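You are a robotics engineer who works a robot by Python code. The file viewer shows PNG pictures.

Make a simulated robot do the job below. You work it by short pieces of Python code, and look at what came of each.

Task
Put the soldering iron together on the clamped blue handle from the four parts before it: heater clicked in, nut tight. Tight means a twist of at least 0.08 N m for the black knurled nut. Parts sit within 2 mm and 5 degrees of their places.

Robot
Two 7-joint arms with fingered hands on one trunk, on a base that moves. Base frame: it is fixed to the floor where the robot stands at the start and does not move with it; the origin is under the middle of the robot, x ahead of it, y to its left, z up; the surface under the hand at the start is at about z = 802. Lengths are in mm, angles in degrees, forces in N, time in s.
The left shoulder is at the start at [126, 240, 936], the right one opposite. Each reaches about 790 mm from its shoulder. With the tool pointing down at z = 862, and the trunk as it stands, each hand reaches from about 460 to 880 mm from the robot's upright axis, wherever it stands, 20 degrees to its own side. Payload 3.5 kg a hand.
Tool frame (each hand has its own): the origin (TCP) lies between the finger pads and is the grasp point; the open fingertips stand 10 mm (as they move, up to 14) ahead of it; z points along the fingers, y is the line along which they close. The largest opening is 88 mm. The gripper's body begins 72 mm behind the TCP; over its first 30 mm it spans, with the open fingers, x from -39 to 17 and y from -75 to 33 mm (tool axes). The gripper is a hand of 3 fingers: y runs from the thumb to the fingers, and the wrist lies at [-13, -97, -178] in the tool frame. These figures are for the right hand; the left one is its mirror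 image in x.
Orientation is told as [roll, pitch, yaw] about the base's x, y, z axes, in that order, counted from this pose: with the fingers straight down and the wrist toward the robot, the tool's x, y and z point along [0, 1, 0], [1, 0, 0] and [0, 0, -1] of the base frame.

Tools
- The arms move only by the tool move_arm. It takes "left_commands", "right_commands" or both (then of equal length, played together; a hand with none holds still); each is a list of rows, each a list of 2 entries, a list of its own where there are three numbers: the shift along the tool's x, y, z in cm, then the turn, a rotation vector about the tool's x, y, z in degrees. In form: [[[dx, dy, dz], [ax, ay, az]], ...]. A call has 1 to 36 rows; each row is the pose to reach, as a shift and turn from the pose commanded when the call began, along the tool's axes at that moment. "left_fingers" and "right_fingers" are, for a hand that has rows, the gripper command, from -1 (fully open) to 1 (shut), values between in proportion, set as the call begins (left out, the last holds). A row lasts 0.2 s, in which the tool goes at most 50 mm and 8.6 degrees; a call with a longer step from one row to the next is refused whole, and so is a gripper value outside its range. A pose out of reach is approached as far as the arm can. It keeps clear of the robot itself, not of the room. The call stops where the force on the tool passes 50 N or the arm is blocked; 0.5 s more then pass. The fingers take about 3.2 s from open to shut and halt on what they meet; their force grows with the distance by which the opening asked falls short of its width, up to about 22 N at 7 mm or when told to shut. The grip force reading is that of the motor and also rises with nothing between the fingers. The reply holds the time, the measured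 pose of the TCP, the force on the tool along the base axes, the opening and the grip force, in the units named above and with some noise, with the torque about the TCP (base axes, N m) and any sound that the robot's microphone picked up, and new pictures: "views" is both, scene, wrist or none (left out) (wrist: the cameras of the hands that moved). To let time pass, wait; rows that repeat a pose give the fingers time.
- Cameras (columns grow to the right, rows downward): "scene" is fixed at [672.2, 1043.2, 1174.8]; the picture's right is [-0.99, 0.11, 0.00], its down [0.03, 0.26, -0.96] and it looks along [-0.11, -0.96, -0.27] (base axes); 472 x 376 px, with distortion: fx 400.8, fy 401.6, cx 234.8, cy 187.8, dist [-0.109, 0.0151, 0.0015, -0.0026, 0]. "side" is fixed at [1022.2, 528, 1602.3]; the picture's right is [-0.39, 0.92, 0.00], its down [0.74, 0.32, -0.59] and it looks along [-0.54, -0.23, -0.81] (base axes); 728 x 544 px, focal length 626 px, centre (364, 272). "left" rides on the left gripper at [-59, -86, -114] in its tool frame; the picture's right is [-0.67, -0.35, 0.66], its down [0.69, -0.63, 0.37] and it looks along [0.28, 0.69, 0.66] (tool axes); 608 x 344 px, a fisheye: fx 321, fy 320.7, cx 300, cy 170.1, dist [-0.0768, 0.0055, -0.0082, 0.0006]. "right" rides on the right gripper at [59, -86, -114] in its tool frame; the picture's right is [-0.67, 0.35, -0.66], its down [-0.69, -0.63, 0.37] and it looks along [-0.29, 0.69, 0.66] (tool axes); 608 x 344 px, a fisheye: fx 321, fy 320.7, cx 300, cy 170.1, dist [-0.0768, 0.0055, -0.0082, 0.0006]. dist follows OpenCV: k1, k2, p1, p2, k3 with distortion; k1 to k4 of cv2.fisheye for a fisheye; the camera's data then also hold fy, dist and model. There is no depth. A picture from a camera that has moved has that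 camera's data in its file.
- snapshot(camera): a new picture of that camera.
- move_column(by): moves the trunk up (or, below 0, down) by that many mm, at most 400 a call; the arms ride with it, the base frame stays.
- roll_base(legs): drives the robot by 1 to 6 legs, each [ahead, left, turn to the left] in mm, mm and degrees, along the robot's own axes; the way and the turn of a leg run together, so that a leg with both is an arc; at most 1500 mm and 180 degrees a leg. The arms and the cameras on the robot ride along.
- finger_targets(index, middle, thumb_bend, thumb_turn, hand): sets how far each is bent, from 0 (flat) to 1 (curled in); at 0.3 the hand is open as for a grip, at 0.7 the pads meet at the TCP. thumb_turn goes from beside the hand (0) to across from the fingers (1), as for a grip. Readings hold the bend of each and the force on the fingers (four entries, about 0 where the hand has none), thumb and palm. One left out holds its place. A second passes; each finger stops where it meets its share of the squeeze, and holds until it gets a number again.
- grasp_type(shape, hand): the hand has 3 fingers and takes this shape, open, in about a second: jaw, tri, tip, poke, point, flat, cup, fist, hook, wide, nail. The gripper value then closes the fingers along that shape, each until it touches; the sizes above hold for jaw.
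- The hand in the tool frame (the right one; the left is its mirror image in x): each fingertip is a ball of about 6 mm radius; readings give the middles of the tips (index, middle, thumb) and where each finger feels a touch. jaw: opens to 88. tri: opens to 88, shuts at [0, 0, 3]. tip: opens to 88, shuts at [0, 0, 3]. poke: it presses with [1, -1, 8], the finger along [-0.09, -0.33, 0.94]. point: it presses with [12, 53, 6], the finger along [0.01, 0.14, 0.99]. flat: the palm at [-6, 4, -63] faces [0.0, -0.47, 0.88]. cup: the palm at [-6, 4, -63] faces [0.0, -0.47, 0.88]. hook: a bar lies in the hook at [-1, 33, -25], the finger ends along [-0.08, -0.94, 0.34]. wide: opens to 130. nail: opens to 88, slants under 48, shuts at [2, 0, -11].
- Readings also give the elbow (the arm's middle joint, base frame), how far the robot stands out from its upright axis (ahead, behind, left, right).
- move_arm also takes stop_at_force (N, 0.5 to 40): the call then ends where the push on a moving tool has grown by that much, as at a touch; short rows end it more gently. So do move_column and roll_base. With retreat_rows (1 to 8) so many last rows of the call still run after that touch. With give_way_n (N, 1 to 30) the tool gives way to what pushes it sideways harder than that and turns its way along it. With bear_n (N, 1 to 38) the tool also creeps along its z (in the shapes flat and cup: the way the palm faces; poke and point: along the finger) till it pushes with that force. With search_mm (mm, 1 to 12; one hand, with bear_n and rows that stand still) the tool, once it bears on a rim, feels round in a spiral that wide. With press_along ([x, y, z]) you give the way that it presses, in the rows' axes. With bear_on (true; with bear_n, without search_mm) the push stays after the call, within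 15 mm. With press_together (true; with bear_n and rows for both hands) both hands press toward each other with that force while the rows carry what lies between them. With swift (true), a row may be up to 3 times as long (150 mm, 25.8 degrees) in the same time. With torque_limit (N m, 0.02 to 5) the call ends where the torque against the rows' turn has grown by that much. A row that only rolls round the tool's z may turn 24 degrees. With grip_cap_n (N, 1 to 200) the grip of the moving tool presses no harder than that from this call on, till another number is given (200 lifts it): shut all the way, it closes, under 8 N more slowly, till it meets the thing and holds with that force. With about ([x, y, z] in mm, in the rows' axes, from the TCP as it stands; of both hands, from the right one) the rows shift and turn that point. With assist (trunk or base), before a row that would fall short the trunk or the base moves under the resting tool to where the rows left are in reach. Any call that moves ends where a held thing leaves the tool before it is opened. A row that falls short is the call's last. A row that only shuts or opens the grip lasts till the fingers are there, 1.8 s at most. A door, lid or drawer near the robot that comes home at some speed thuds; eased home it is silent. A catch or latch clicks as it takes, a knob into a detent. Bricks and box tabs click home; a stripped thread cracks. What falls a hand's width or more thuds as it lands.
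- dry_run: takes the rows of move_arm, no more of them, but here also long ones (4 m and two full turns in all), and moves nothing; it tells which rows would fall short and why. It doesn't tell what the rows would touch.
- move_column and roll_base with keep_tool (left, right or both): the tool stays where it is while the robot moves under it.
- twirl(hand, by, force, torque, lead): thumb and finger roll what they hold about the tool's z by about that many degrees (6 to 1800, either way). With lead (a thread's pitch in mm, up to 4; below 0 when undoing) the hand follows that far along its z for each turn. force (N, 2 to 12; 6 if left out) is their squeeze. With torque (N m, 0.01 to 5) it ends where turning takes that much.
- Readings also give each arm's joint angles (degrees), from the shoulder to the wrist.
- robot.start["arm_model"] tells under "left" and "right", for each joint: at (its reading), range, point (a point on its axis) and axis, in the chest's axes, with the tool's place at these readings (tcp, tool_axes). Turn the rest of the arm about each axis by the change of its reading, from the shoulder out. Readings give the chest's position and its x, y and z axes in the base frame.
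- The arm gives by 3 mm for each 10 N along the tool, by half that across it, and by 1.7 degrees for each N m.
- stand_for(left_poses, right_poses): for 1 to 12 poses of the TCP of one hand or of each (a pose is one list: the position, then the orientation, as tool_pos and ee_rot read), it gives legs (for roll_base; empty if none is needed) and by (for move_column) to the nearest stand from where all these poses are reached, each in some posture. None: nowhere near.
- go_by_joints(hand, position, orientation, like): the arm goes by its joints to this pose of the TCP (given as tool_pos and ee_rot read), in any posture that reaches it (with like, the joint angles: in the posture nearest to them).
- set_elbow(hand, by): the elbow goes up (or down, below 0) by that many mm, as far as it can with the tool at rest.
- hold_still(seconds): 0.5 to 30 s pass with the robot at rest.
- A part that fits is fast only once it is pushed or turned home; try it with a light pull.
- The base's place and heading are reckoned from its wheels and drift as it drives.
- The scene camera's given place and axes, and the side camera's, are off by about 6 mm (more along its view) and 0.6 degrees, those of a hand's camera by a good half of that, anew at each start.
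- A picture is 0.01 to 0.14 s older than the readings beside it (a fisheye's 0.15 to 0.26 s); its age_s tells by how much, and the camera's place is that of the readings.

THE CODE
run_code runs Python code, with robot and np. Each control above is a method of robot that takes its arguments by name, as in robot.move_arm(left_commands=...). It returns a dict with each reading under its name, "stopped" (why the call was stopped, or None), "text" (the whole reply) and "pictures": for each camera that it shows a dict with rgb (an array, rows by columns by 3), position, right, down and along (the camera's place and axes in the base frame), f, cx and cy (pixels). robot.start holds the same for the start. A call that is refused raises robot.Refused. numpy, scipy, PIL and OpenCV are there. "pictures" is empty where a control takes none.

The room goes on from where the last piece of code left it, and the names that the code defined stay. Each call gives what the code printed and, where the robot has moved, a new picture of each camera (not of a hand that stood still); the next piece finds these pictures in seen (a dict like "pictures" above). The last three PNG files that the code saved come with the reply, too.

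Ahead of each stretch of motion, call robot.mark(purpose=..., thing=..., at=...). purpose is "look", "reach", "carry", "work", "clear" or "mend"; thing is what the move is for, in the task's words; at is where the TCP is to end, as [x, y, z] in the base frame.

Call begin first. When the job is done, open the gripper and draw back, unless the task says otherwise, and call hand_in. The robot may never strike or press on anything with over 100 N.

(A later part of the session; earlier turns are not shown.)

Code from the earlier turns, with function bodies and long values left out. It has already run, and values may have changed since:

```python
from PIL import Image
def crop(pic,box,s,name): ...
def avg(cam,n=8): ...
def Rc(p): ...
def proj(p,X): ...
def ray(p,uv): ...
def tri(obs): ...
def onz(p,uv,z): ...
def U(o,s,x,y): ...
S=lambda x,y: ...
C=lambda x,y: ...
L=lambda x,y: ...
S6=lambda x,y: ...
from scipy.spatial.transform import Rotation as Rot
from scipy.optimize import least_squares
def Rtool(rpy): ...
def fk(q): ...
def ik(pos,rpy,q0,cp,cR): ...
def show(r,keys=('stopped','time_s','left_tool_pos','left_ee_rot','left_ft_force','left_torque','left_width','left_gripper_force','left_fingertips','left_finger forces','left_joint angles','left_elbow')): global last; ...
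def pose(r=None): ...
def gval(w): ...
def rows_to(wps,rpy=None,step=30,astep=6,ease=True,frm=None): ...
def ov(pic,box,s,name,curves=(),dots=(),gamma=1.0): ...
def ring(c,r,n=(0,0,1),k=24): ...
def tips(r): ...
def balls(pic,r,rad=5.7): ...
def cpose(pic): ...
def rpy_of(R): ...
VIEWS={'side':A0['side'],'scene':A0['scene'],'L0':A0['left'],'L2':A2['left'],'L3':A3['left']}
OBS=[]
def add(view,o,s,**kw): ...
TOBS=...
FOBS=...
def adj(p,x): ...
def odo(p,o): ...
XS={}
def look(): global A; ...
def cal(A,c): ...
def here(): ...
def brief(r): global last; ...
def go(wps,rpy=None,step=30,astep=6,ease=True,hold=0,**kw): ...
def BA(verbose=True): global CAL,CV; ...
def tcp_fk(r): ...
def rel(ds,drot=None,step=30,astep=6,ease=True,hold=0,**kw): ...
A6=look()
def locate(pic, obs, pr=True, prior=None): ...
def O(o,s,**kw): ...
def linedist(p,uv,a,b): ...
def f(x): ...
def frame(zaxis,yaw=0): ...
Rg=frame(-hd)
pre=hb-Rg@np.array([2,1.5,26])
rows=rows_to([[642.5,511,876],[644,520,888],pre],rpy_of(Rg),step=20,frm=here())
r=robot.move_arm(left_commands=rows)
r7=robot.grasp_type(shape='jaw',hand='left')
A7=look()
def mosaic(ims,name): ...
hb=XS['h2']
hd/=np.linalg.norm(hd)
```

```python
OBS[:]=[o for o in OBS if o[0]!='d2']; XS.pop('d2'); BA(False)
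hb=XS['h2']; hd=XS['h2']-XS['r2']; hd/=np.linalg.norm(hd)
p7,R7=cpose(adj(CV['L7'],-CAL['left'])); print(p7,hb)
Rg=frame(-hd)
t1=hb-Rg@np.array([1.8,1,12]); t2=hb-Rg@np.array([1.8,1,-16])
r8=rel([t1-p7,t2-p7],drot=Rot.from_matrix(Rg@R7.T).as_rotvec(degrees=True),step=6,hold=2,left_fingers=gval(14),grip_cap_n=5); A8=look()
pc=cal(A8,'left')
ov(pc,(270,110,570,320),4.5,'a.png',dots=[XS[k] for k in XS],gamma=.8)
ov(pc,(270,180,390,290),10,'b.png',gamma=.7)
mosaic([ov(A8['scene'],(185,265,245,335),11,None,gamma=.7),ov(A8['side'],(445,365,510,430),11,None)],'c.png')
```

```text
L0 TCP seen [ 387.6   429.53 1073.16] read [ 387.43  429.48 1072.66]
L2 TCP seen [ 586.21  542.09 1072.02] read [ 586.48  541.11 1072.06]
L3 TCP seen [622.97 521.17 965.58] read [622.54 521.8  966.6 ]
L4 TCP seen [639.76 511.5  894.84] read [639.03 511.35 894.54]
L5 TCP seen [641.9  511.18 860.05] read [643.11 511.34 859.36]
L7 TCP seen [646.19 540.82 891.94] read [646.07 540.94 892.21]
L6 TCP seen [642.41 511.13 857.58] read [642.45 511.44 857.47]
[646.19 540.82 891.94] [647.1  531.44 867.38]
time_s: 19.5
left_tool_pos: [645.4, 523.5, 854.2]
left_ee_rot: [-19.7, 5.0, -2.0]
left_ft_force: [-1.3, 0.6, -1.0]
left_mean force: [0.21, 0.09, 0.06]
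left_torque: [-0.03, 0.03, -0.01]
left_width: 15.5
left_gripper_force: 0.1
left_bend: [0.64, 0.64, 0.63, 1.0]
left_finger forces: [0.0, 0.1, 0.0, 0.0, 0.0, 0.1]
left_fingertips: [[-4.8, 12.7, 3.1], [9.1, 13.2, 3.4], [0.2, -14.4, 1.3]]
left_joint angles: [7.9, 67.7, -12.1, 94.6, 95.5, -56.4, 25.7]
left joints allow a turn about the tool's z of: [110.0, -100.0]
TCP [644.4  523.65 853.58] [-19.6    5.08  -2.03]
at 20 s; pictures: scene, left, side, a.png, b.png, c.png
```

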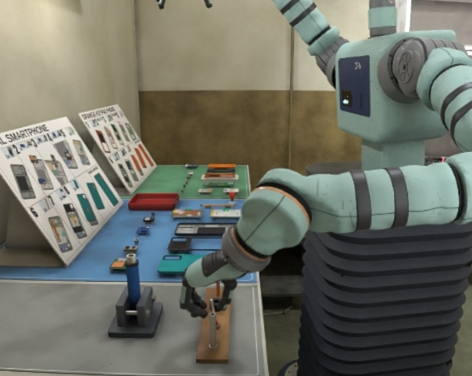

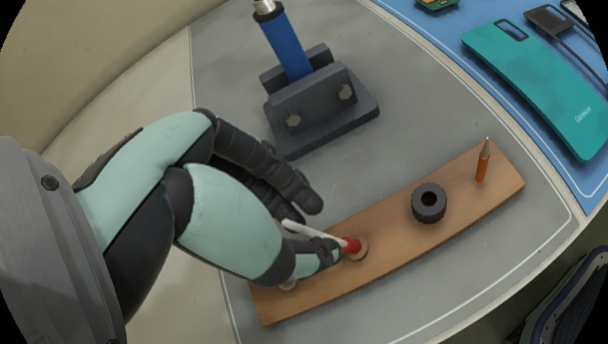

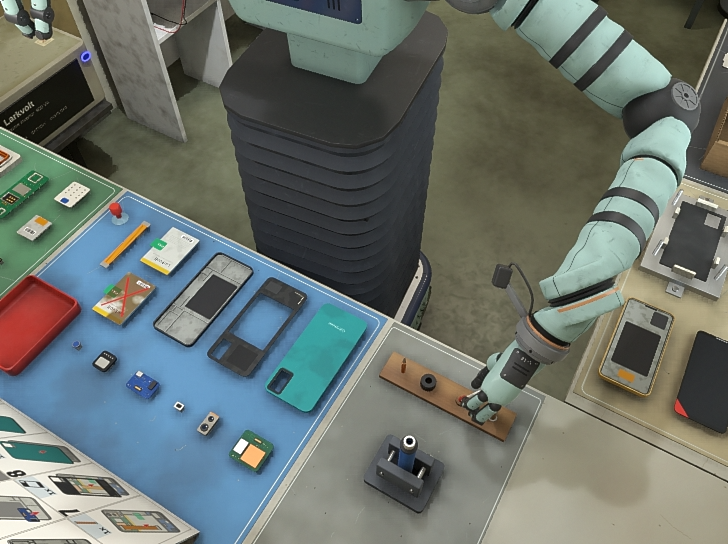

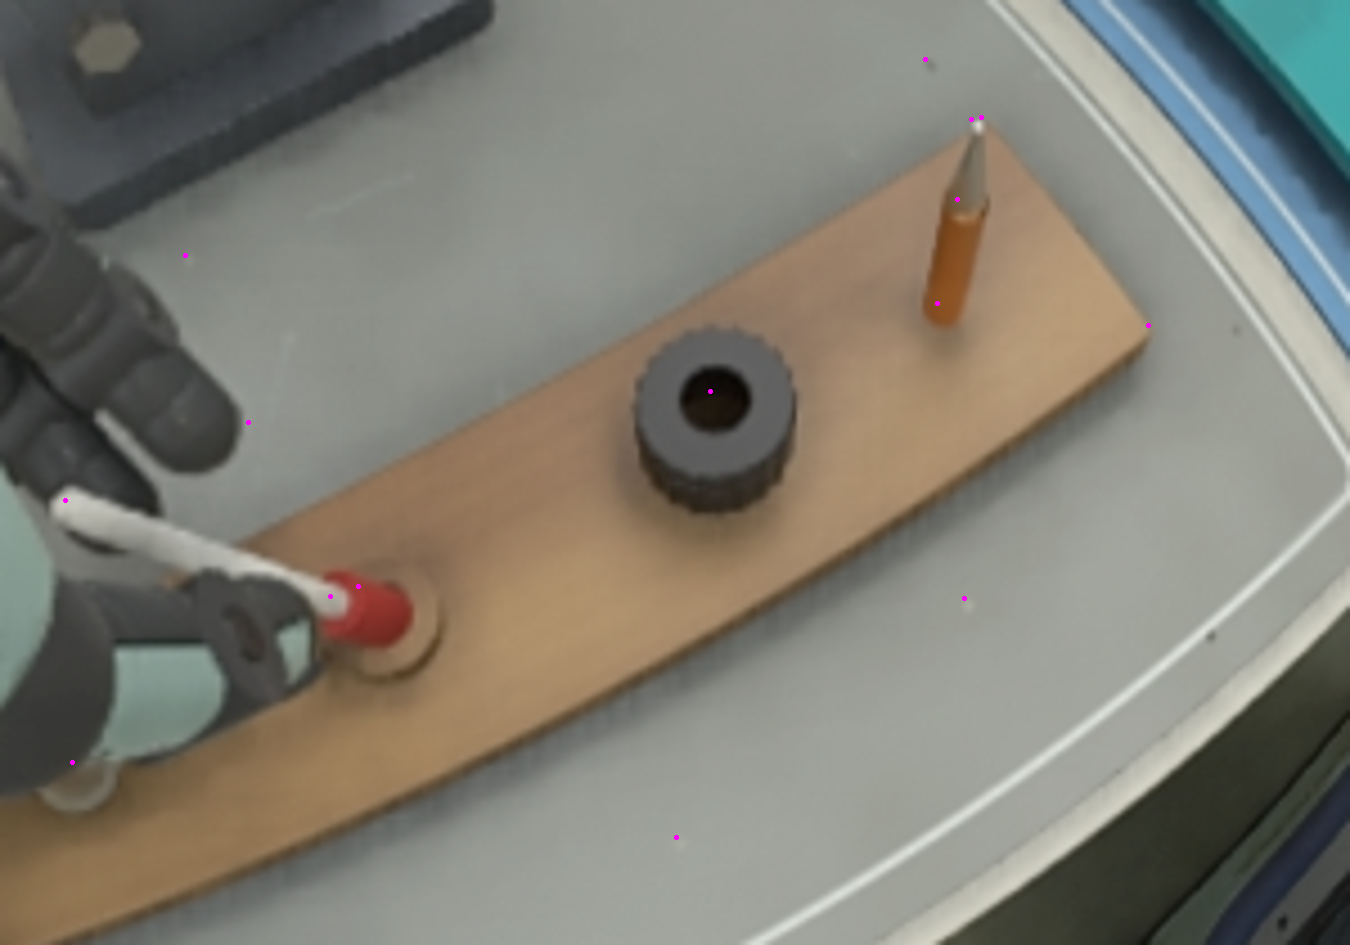

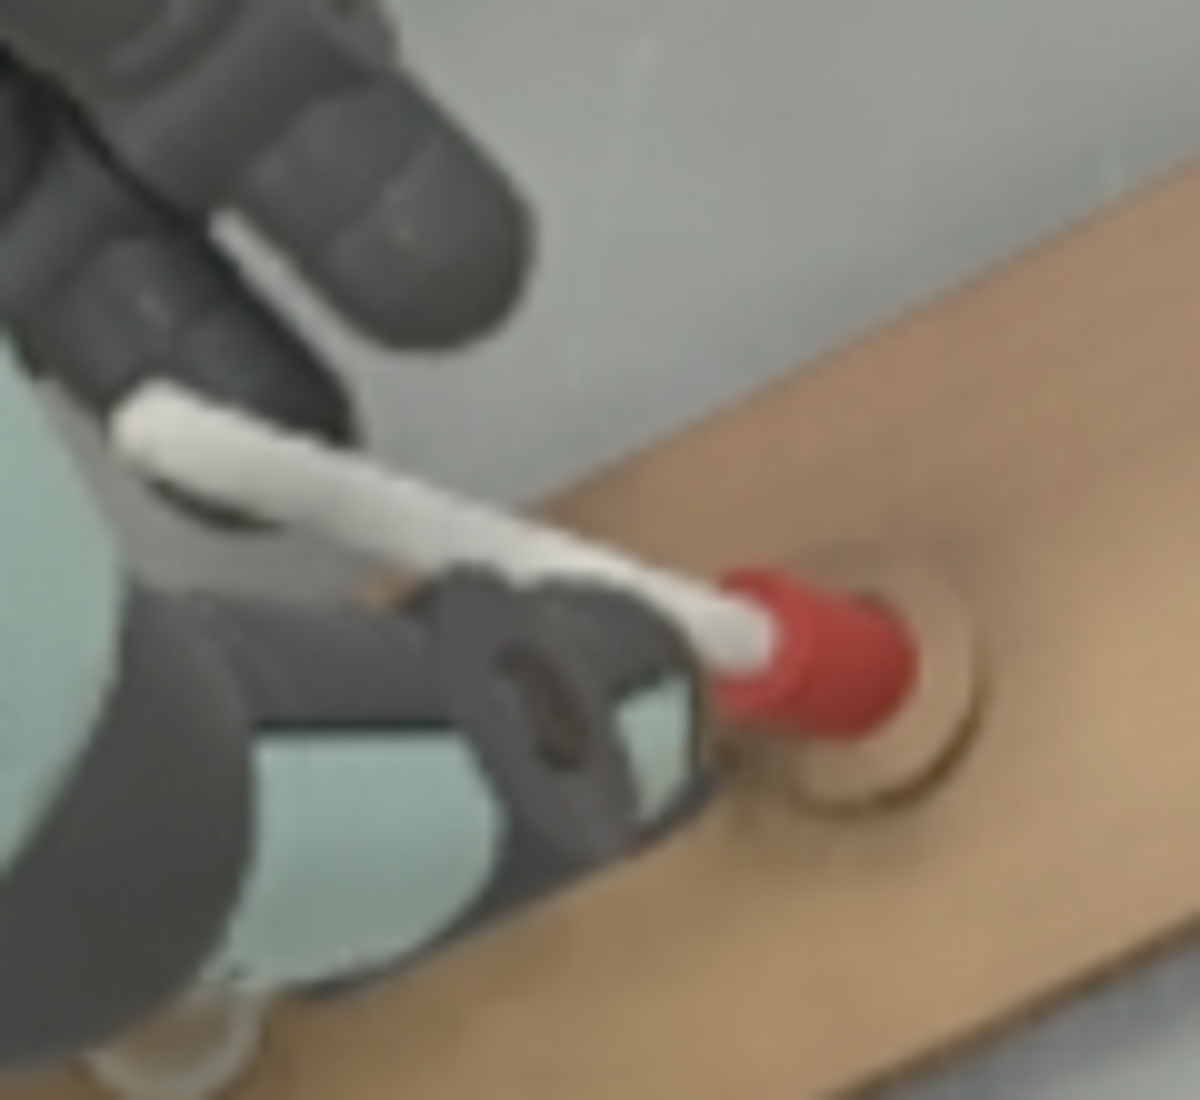

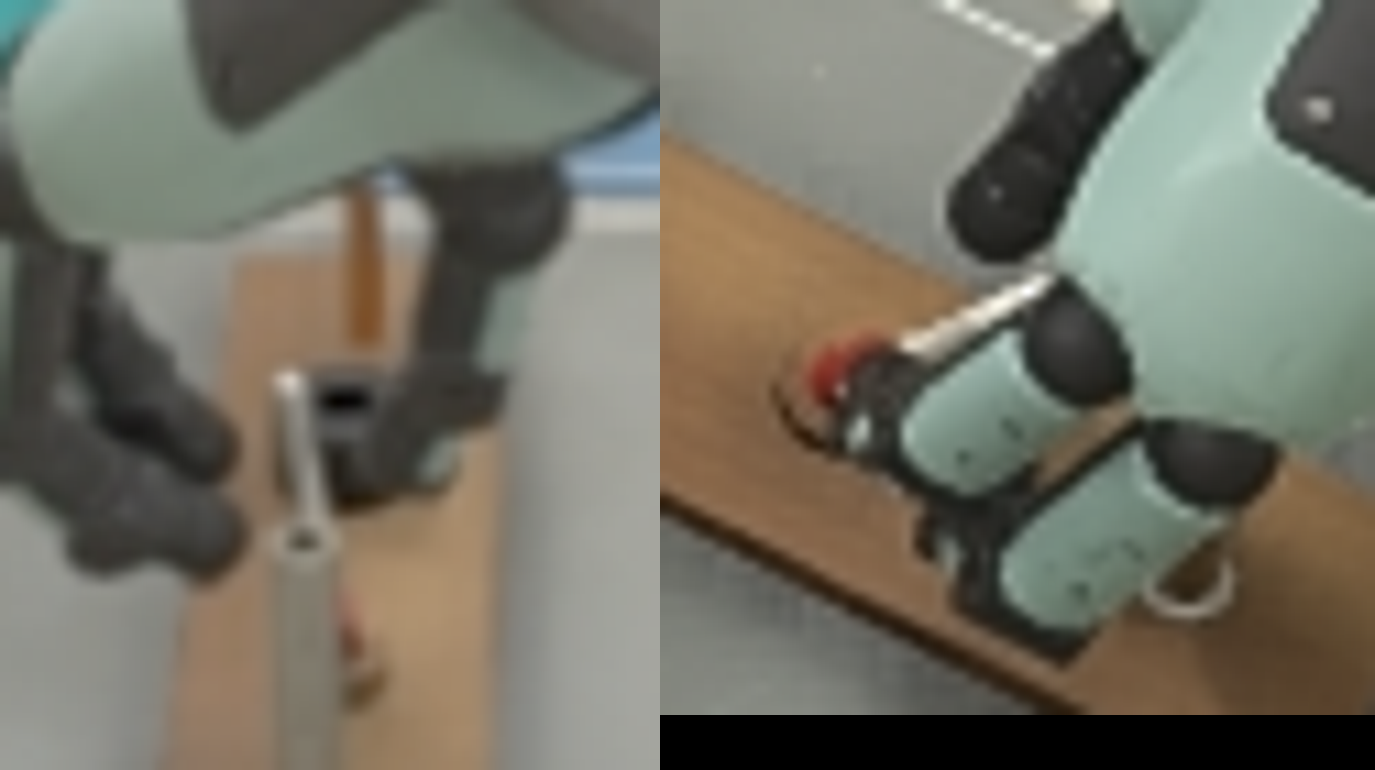

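```python
VIEWS['L8']=A8['left']
add('L8',(270,110),4.5,tip_top=(977,125),nut_top=(715,399),b1=(1153,330),d1=(929,63),d3=(968,603),d5=(681,843,.5),d4=(190,260,.5))
add('L8',(270,180),10,h2=(160,428,.3),r2=(738,639,.4))
TOBS+= [('L8',np.array([-4.8,12.7,3.1]),U((270,180),10,425,243),1.0),('L8',np.array([9.1,13.2,3.4]),U((270,180),10,247,425),1.0)]
FOBS+= [('scene','L8',np.array([-4.8,12.7,3.1]),U((185,265),11,196,443),.6),('scene','L8',np.array([9.1,13.2,3.4]),U((185,265),11,205,533),.6),('scene','L8',np.array([.2,-14.4,1.3]),U((185,265),11,375,462),.8),('side','L8',np.array([.2,-14.4,1.3]),U((445,365),11,337,212),.6),('side','L8',np.array([-4.8,12.7,3.1]),U((445,365),11,224,393),.8)]
BA(False)
def seenpose(V): return cpose(adj(V,-CAL['left']))
p8,R8=seenpose(CV['L8'])
for k in('h2','r2'): print(k,R8.T@(XS[k]-p8))
for o in ([(CV['L8'],U((270,180),10,425,243)),(CV['scene'],U((185,265),11,196,443)),(CV['side'],U((445,365),11,224,393))],[(CV['L8'],U((270,180),10,247,425)),(CV['scene'],U((185,265),11,205,533))],[(CV['L8'],U((270,180),10,580,705)),(CV['scene'],U((185,265),11,375,462)),(CV['side'],U((445,365),11,337,212))]):
    X,e=tri(o); print(R8.T@(X-p8),e)
```

```text
L0 TCP seen [ 387.59  429.53 1073.18] read [ 387.43  429.48 1072.66]
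L2 TCP seen [ 586.12  542.11 1072.1 ] read [ 586.48  541.11 1072.06]
L3 TCP seen [622.81 521.19 965.65] read [622.54 521.8  966.6 ]
L4 TCP seen [639.65 511.59 894.77] read [639.03 511.35 894.54]
L5 TCP seen [641.77 511.3  859.93] read [643.11 511.34 859.36]
L7 TCP seen [646.03 540.6  891.76] read [646.07 540.94 892.21]
L6 TCP seen [642.28 511.25 857.51] read [642.45 511.44 857.47]
L8 TCP seen [645.18 523.51 853.6 ] read [644.4  523.65 853.58]
h2 [  2.42  -0.58 -16.11]
r2 [ 2.54 -0.39 31.44]
[-5.   13.1   2.75] [array([-0.2, -0.7]), array([0.3, 0.1]), array([-0.,  0.])]
[ 9.25 12.68  3.27] [array([-0.1, -0.4]), array([0.1, 0.1])]
[  0.02 -12.72   3.72] [array([-1.3, -1.5]), array([ 1.8, -0.5]), array([-0.5,  1.5])]
at 20 s; pictures: none, as the robot has not moved
```

```python
r9=robot.finger_targets(index=0.703,middle=0.703,thumb_bend=0.70,hand='left'); brief(r9); A9=look()
ov(A9['left'],(270,180,390,290),10,'b.png',gamma=.7)
mosaic([ov(A9['scene'],(185,265,245,335),11,None,gamma=.7),ov(A9['side'],(445,365,510,430),11,None)],'c.png')
```

```text
time_s: 20.8
left_tool_pos: [645.4, 523.5, 854.3]
left_ee_rot: [-19.7, 5.0, -2.0]
left_ft_force: [0.2, 0.6, 0.5]
left_mean force: [0.09, 0.22, 0.03]
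left_torque: [0.02, -0.01, 0.02]
left_width: 0.4
left_gripper_force: 0.1
left_bend: [0.69, 0.69, 0.69, 1.0]
left_finger forces: [0.0, 0.0, 0.0, 0.0, 0.0, 0.0]
left_fingertips: [[-5.3, 8.4, 2.7], [8.5, 7.6, 2.5], [-1.3, -7.5, 1.5]]
left_joint angles: [7.9, 67.7, -12.1, 94.6, 95.5, -56.4, 25.7]
TCP [644.41 523.76 853.59] [-19.59   5.08  -2.03]
at 21 s; pictures: scene, left, side, b.png, c.png
```

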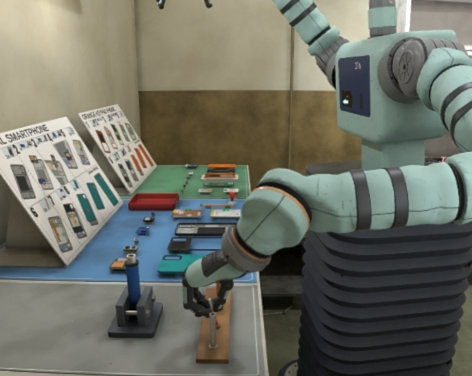

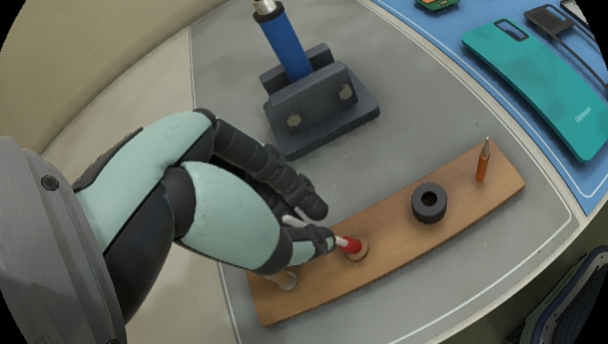

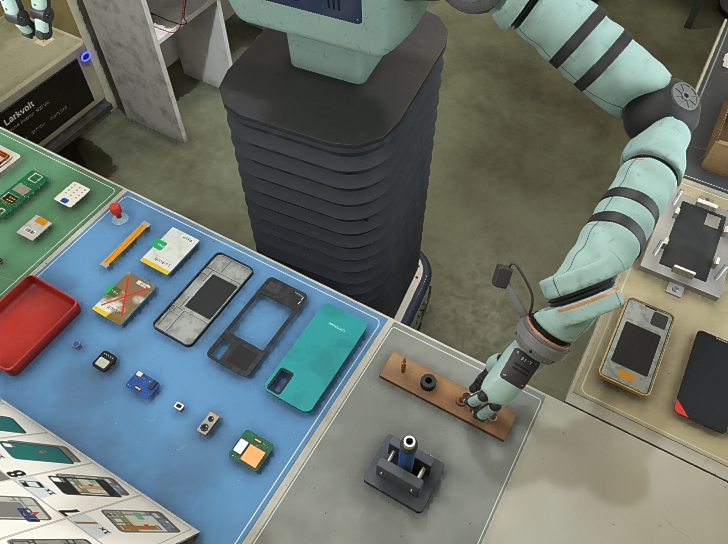

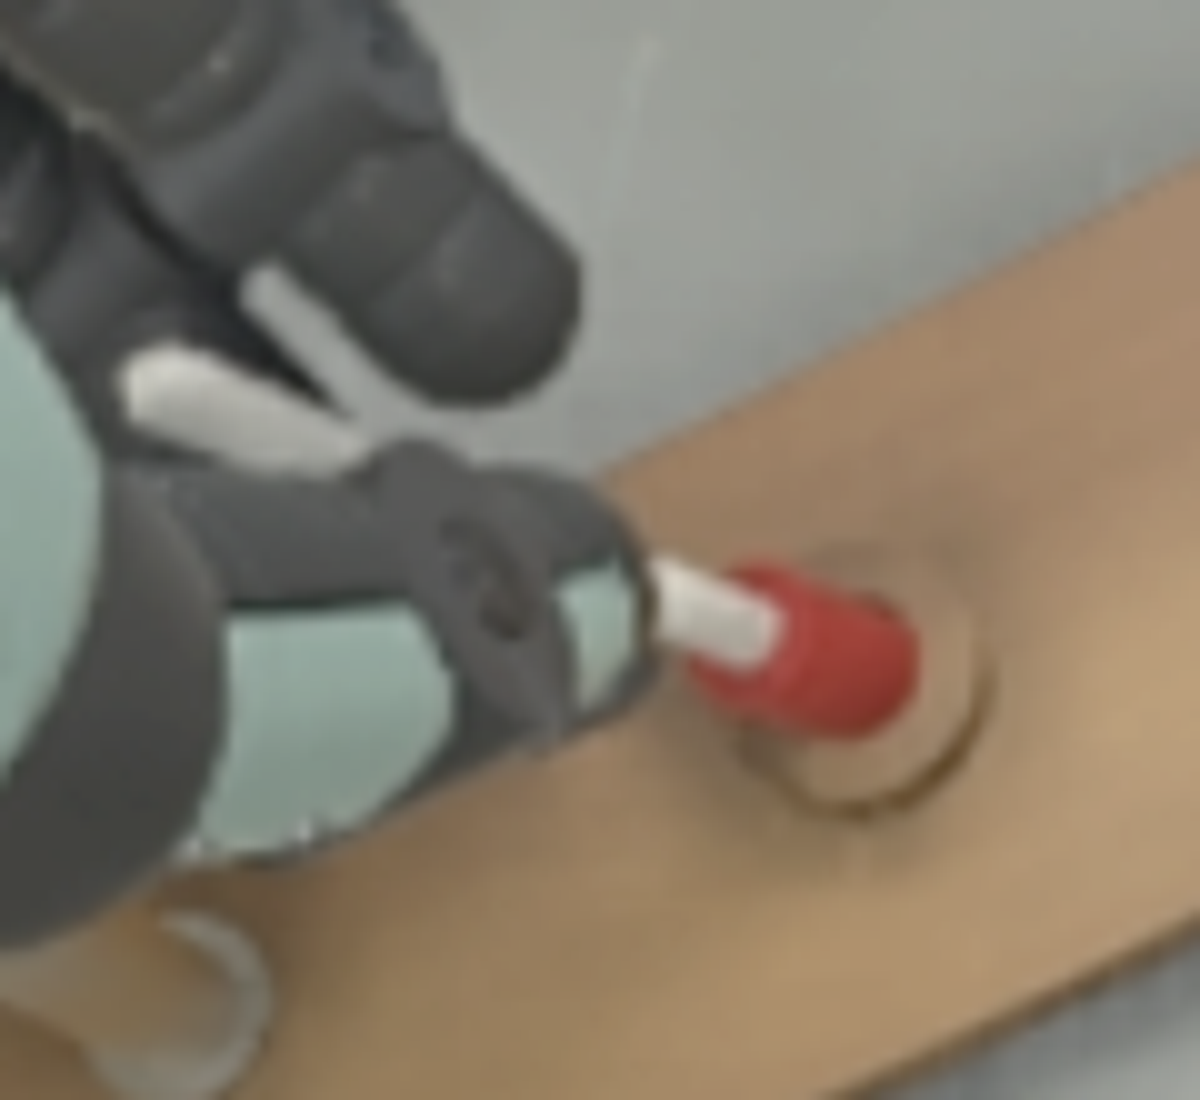

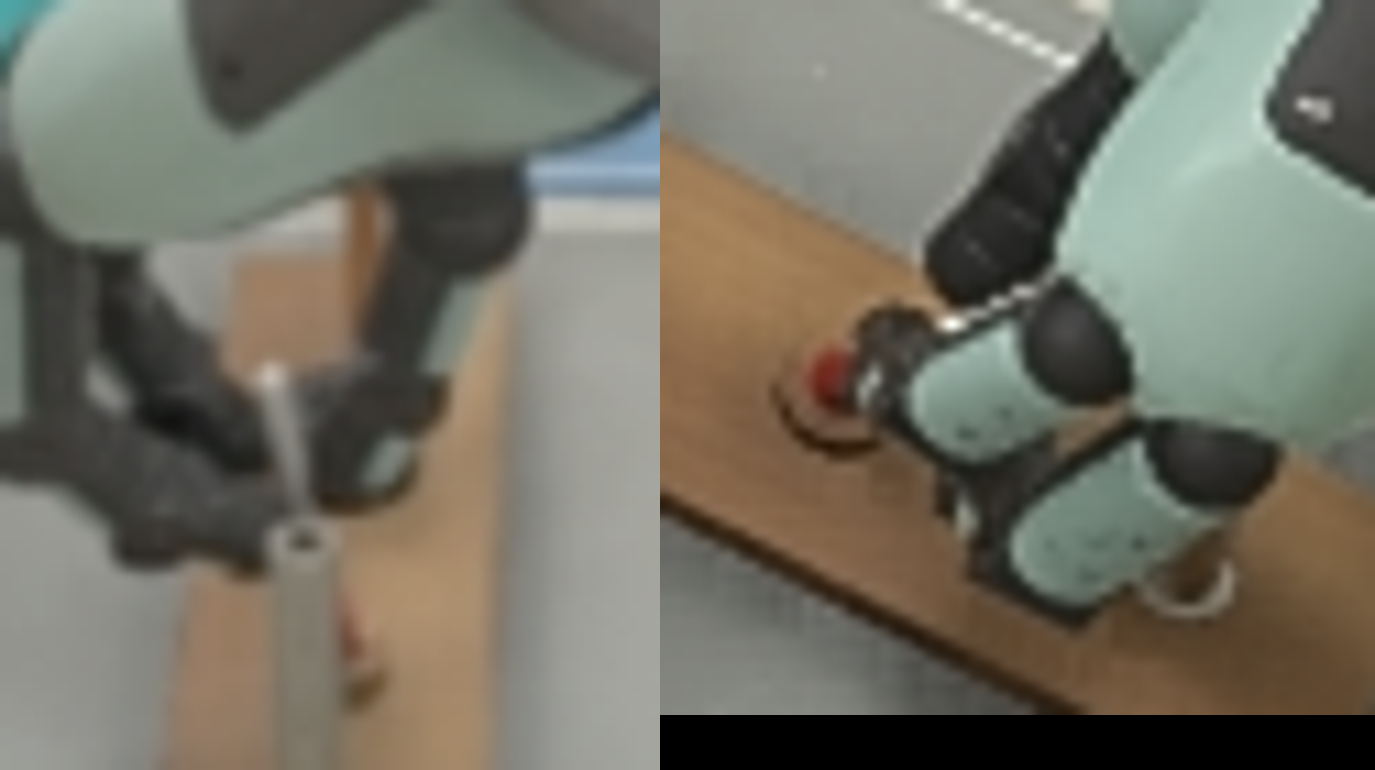

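```python
r9=robot.finger_targets(index=0.74,middle=0.735,hand='left'); brief(r9); A9=look()
ov(A9['left'],(270,180,390,290),10,'b.png',gamma=.7)
mosaic([ov(A9['scene'],(185,265,245,335),11,None,gamma=.7),ov(A9['side'],(445,365,510,430),11,None)],'c.png')
```

```text
time_s: 22.1
left_tool_pos: [645.4, 523.5, 854.3]
left_ee_rot: [-19.7, 5.0, -2.0]
left_ft_force: [-0.6, -0.1, -0.1]
left_mean force: [-0.22, -0.45, -0.14]
left_torque: [0.0, 0.01, 0.0]
left_width: 0.1
left_gripper_force: 0.7
left_bend: [0.74, 0.73, 0.69, 1.0]
left_finger forces: [0.0, 1.5, 0.1, 0.0, 0.0, 0.1]
left_fingertips: [[-3.8, -2.3, -0.9], [9.4, 0.1, -0.8], [-0.1, -8.3, 3.5]]
left_touch: [-, [3.3, -1.3, -1.4], -]
left_joint angles: [7.9, 67.7, -12.1, 94.6, 95.5, -56.4, 25.7]
TCP [644.38 523.75 853.67] [-19.6    5.09  -2.03]
at 22 s; pictures: scene, side, b.png, c.png
```

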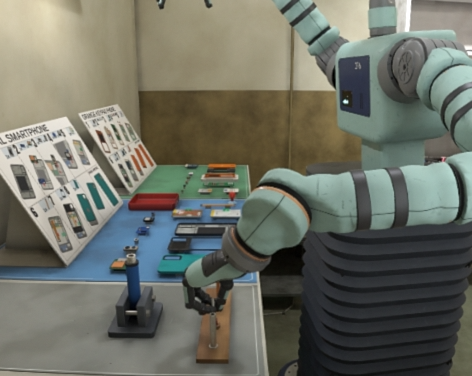

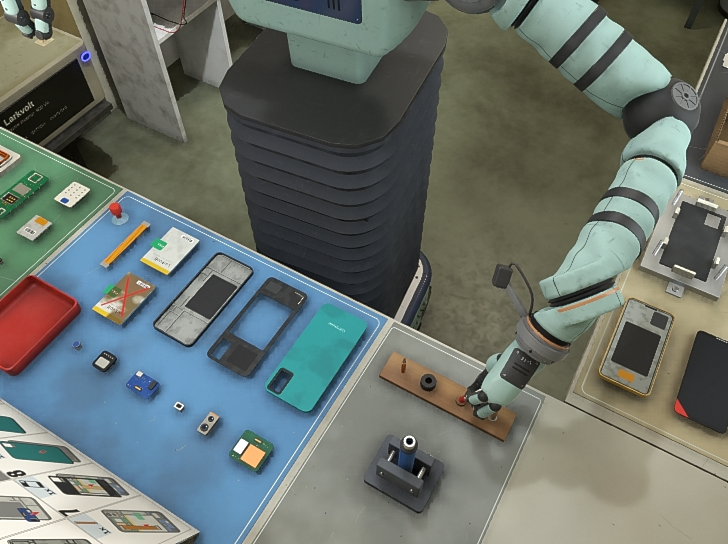

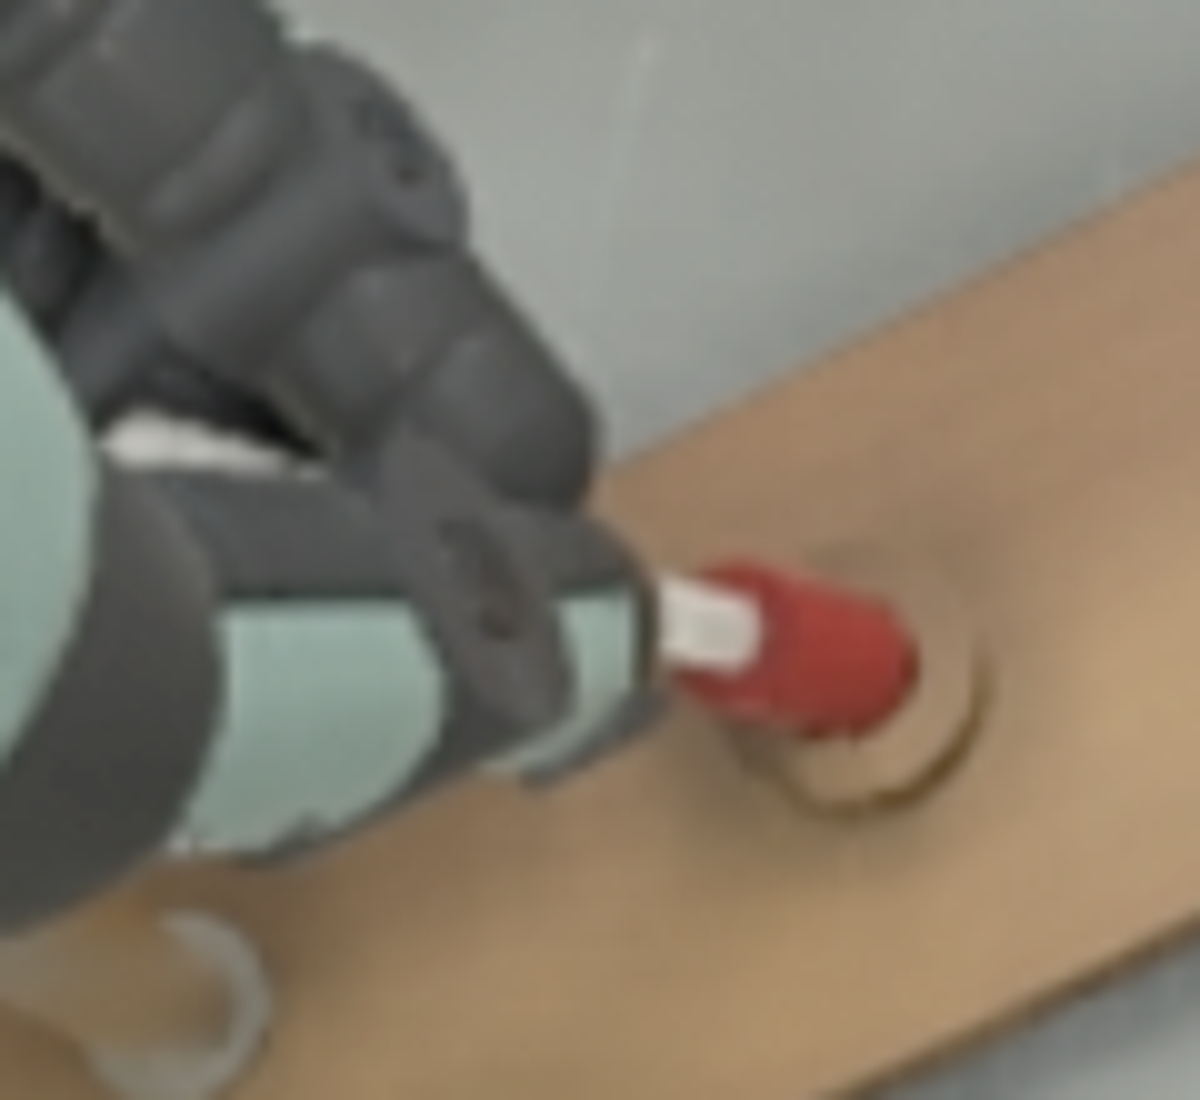

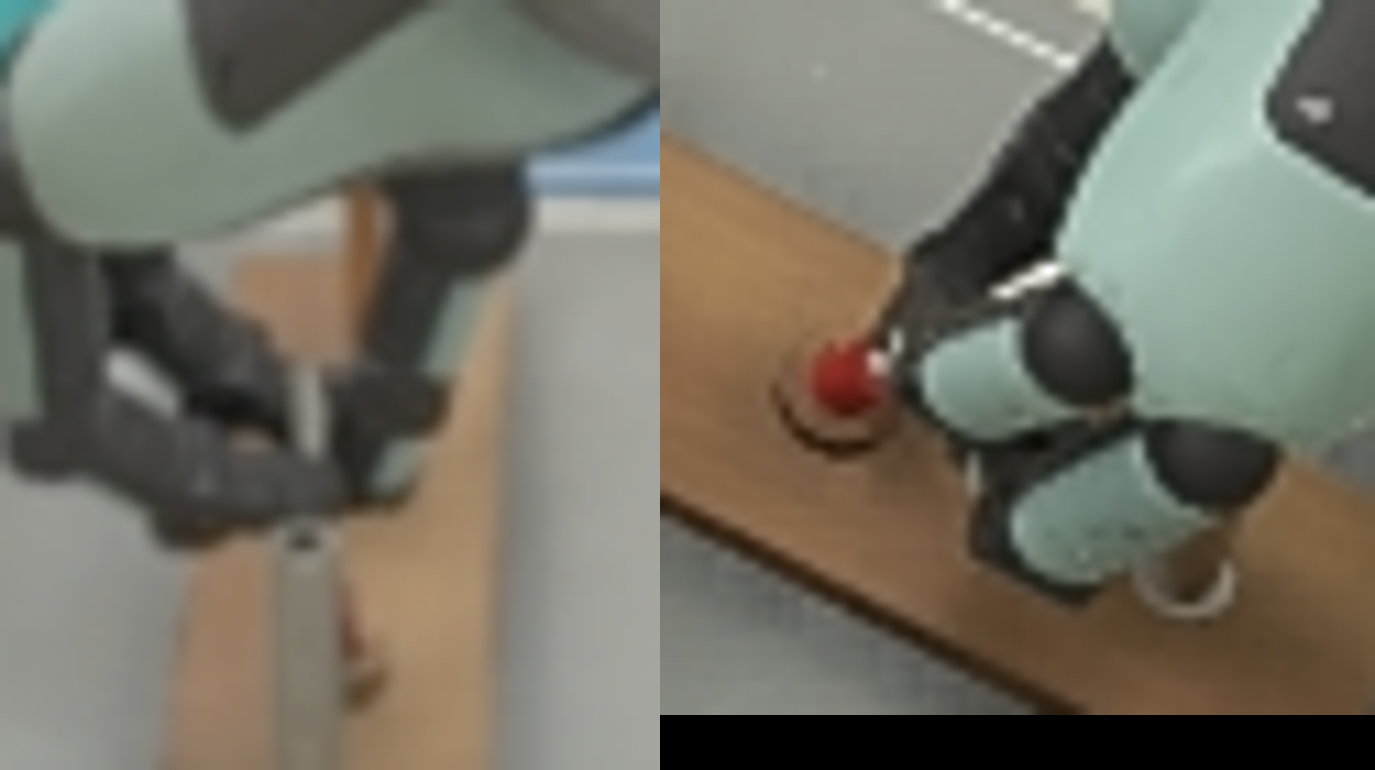

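```python
def rodfit(pa,pb,lines,a0,b0,L=None):
    # a: lower point, b: upper point; pa,pb lists of (view,uv,sigma px); lines: (view,uv,sigma mm)
    def f(x):
        a,b=x[:3],x[3:]; res=[(proj(v,a)[0]-uv)/s for v,uv,s in pa]+[(proj(v,b)[0]-uv)/s for v,uv,s in pb]
        res.append([linedist(v,uv,a,b)/s for v,uv,s in lines]); res.append((x-np.r_[a0,b0])/15)
        if L: res.append([(np.linalg.norm(b-a)-L)/.2])
        return np.concatenate(res)
    s=least_squares(f,np.r_[a0,b0]); print('res',s.fun.round(1),'sd',np.sqrt(np.diag(np.linalg.inv(s.jac.T@s.jac)))); return s.x[:3],s.x[3:]
V=dict(CV['L8']); V['rgb']=A9['left']['rgb']
a,b=rodfit([(V,U((270,180),10,722,632),.4),(CV['side'],U((445,365),11,221,358),.5)],[(V,U((270,180),10,145,462),1.5)],[(CV['scene'],U((185,265),11,305,380),.4),(CV['scene'],U((185,265),11,315,440),.4),(CV['side'],U((445,365),11,383,274),.6),(V,U((270,180),10,668,614),.3)],XS['r2'],XS['h2'],47.7)
print(a,b,R8.T@(a-p8),R8.T@(b-p8))
for o in ([(V,U((270,180),10,492,450)),(CV['scene'],U((185,265),11,290,422))],):
    X,e=tri(o); print(R8.T@(X-p8),e)
T9=p8+np.array(r9['left_fingertips'])@R8.T
ov(V,(270,180,390,290),10,'b.png',curves=[ring(t,6,t-V['position']) for t in T9]+[ring(a+(b-a)*t,1.95,b-a,12) for t in(0,.6,1)],gamma=.6)
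Vs=cal(A9,'scene')
ov(Vs,(190,280,240,325),22,'c.png',curves=[ring(t,6,t-Vs['position']) for t in T9]+[ring(a+(b-a)*t,1.95,b-a,12) for t in(0,.6,1)],gamma=.5)
```

```text
res [ 0.5 -0.1  0.9  0.7 -0.4 -0.9  1.1 -0.7  0.3 -0.1 -0.   0.   0.2 -0.2  0.   0.2 -0.2] sd [0.32 0.19 0.64 0.31 0.52 0.62]
[641.54 516.01 826.16] [643.89 531.8  871.07] [ 2.09 -0.94 28.59] [  1.97  -3.12 -19.02]
[-4.22 -0.34  0.45] [array([-0.6, -2.4]), array([0.7, 0.4])]
at 22 s; pictures: b.png, c.png
```

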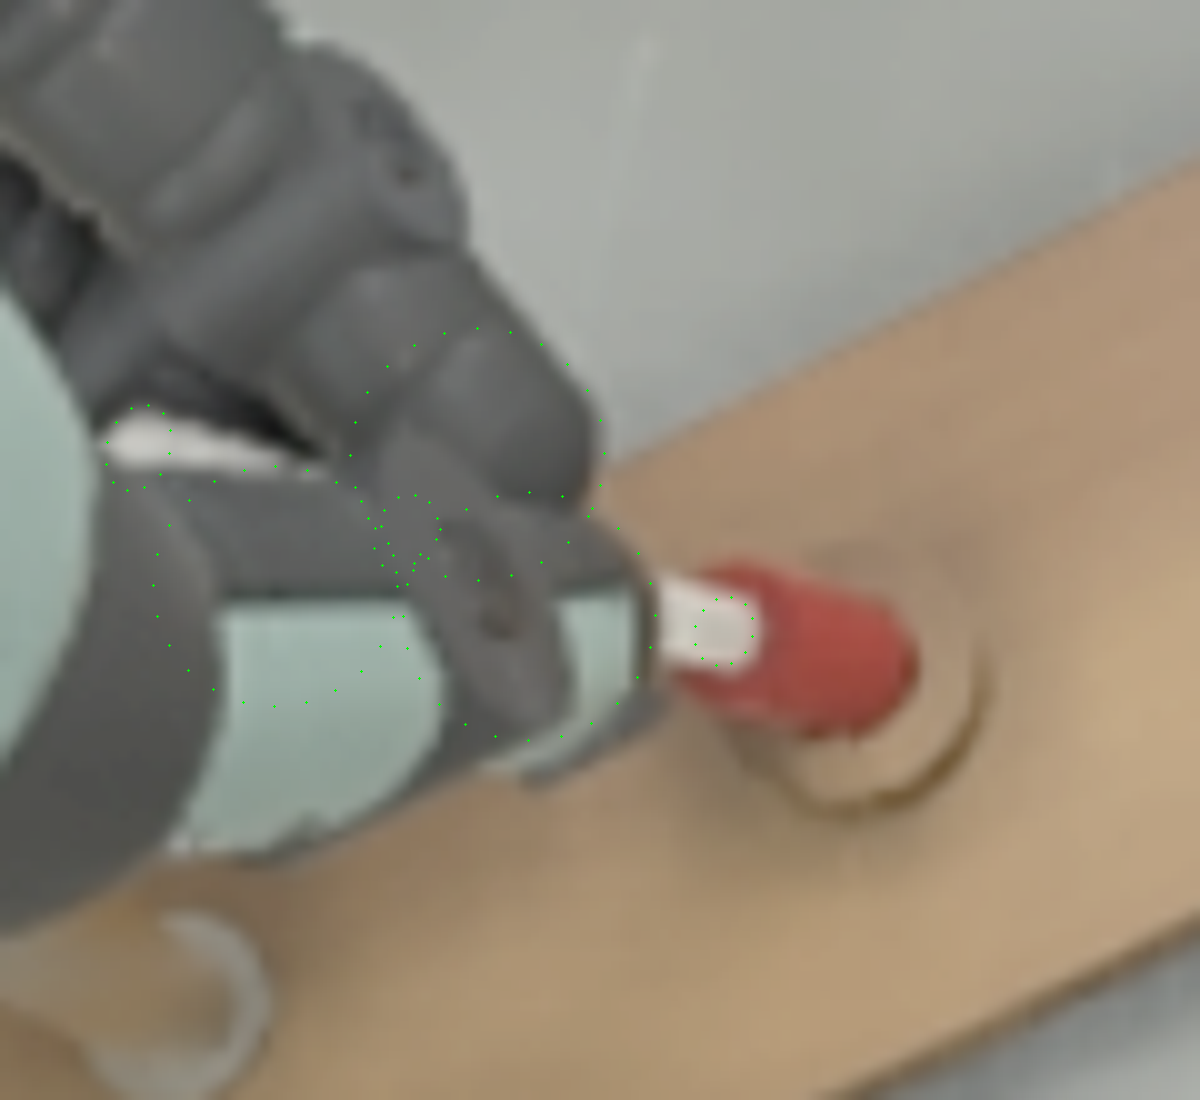

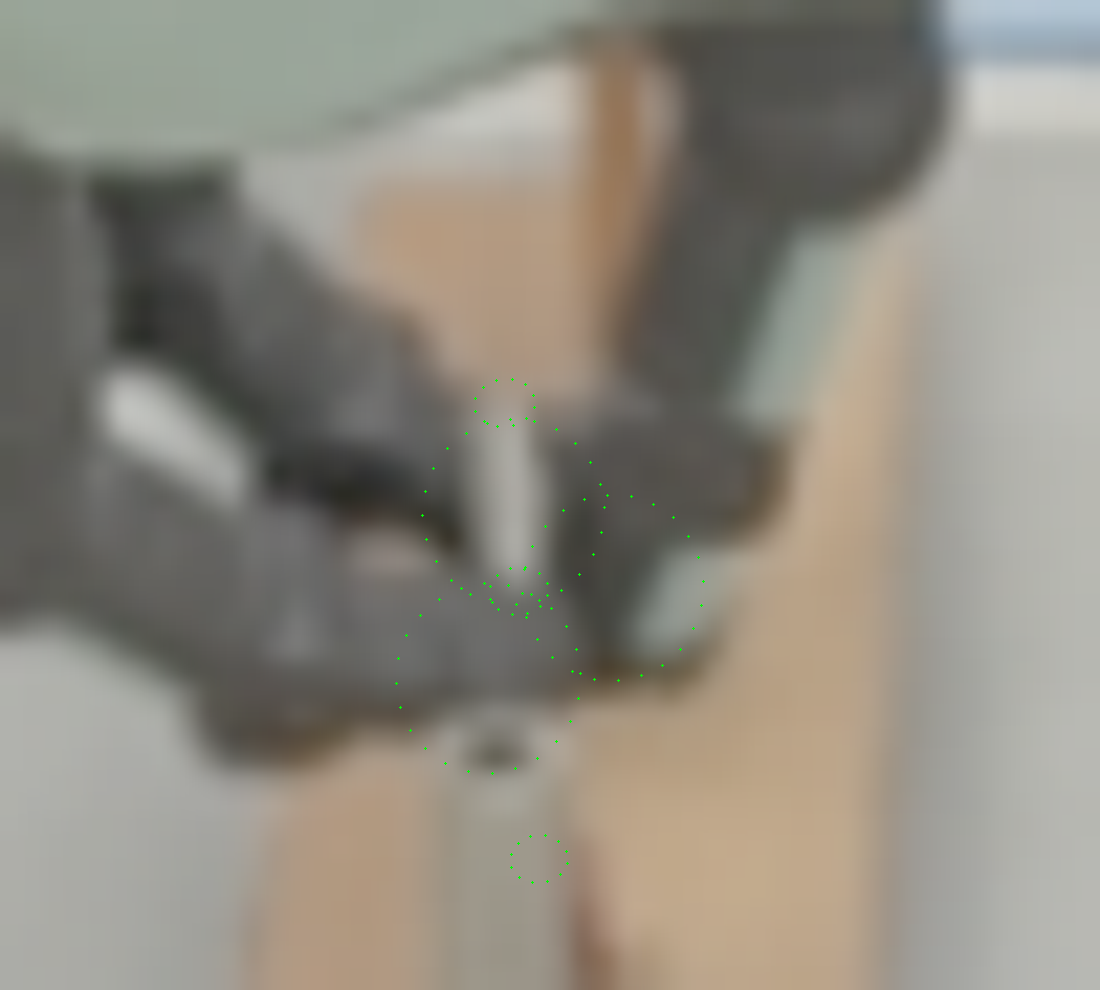

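```python
robot.mark(purpose='carry',thing='heater',at=[765,473,960])
ax=(b-a)/np.linalg.norm(b-a)
r10=rel([ax*14],step=3); A10=look()
ov(A10['left'],(270,180,390,290),10,'b.png',gamma=.7)
mosaic([ov(A10['scene'],(185,265,245,335),11,None,gamma=.7),ov(A10['side'],(445,365,510,430),11,None)],'c.png')
```

```text
time_s: 24.0
left_tool_pos: [646.7, 529.4, 865.6]
left_ee_rot: [-19.7, 5.0, -2.0]
left_ft_force: [-0.3, 0.3, -0.1]
left_torque: [-0.02, -0.01, -0.01]
left_width: 0.1
left_gripper_force: 1.0
left_bend: [0.74, 0.73, 0.7, 1.0]
left_finger forces: [0.1, 0.5, 0.0, 0.0, 1.2, 0.0]
left_fingertips: [[-4.1, -1.3, -0.8], [8.8, 2.0, -2.1], [-0.3, -5.1, 2.0]]
left_touch: [-, [3.4, 1.8, -1.4], [-1.9, -2.3, 2.0]]
left_joint angles: [7.9, 69.2, -11.3, 95.0, 97.3, -57.2, 25.9]
left joints allow a turn about the tool's z of: [110.0, -110.0]
TCP [646.25 529.   866.58] [-19.69   5.14  -2.  ]
at 24 s; pictures: scene, left, side, b.png, c.png
```

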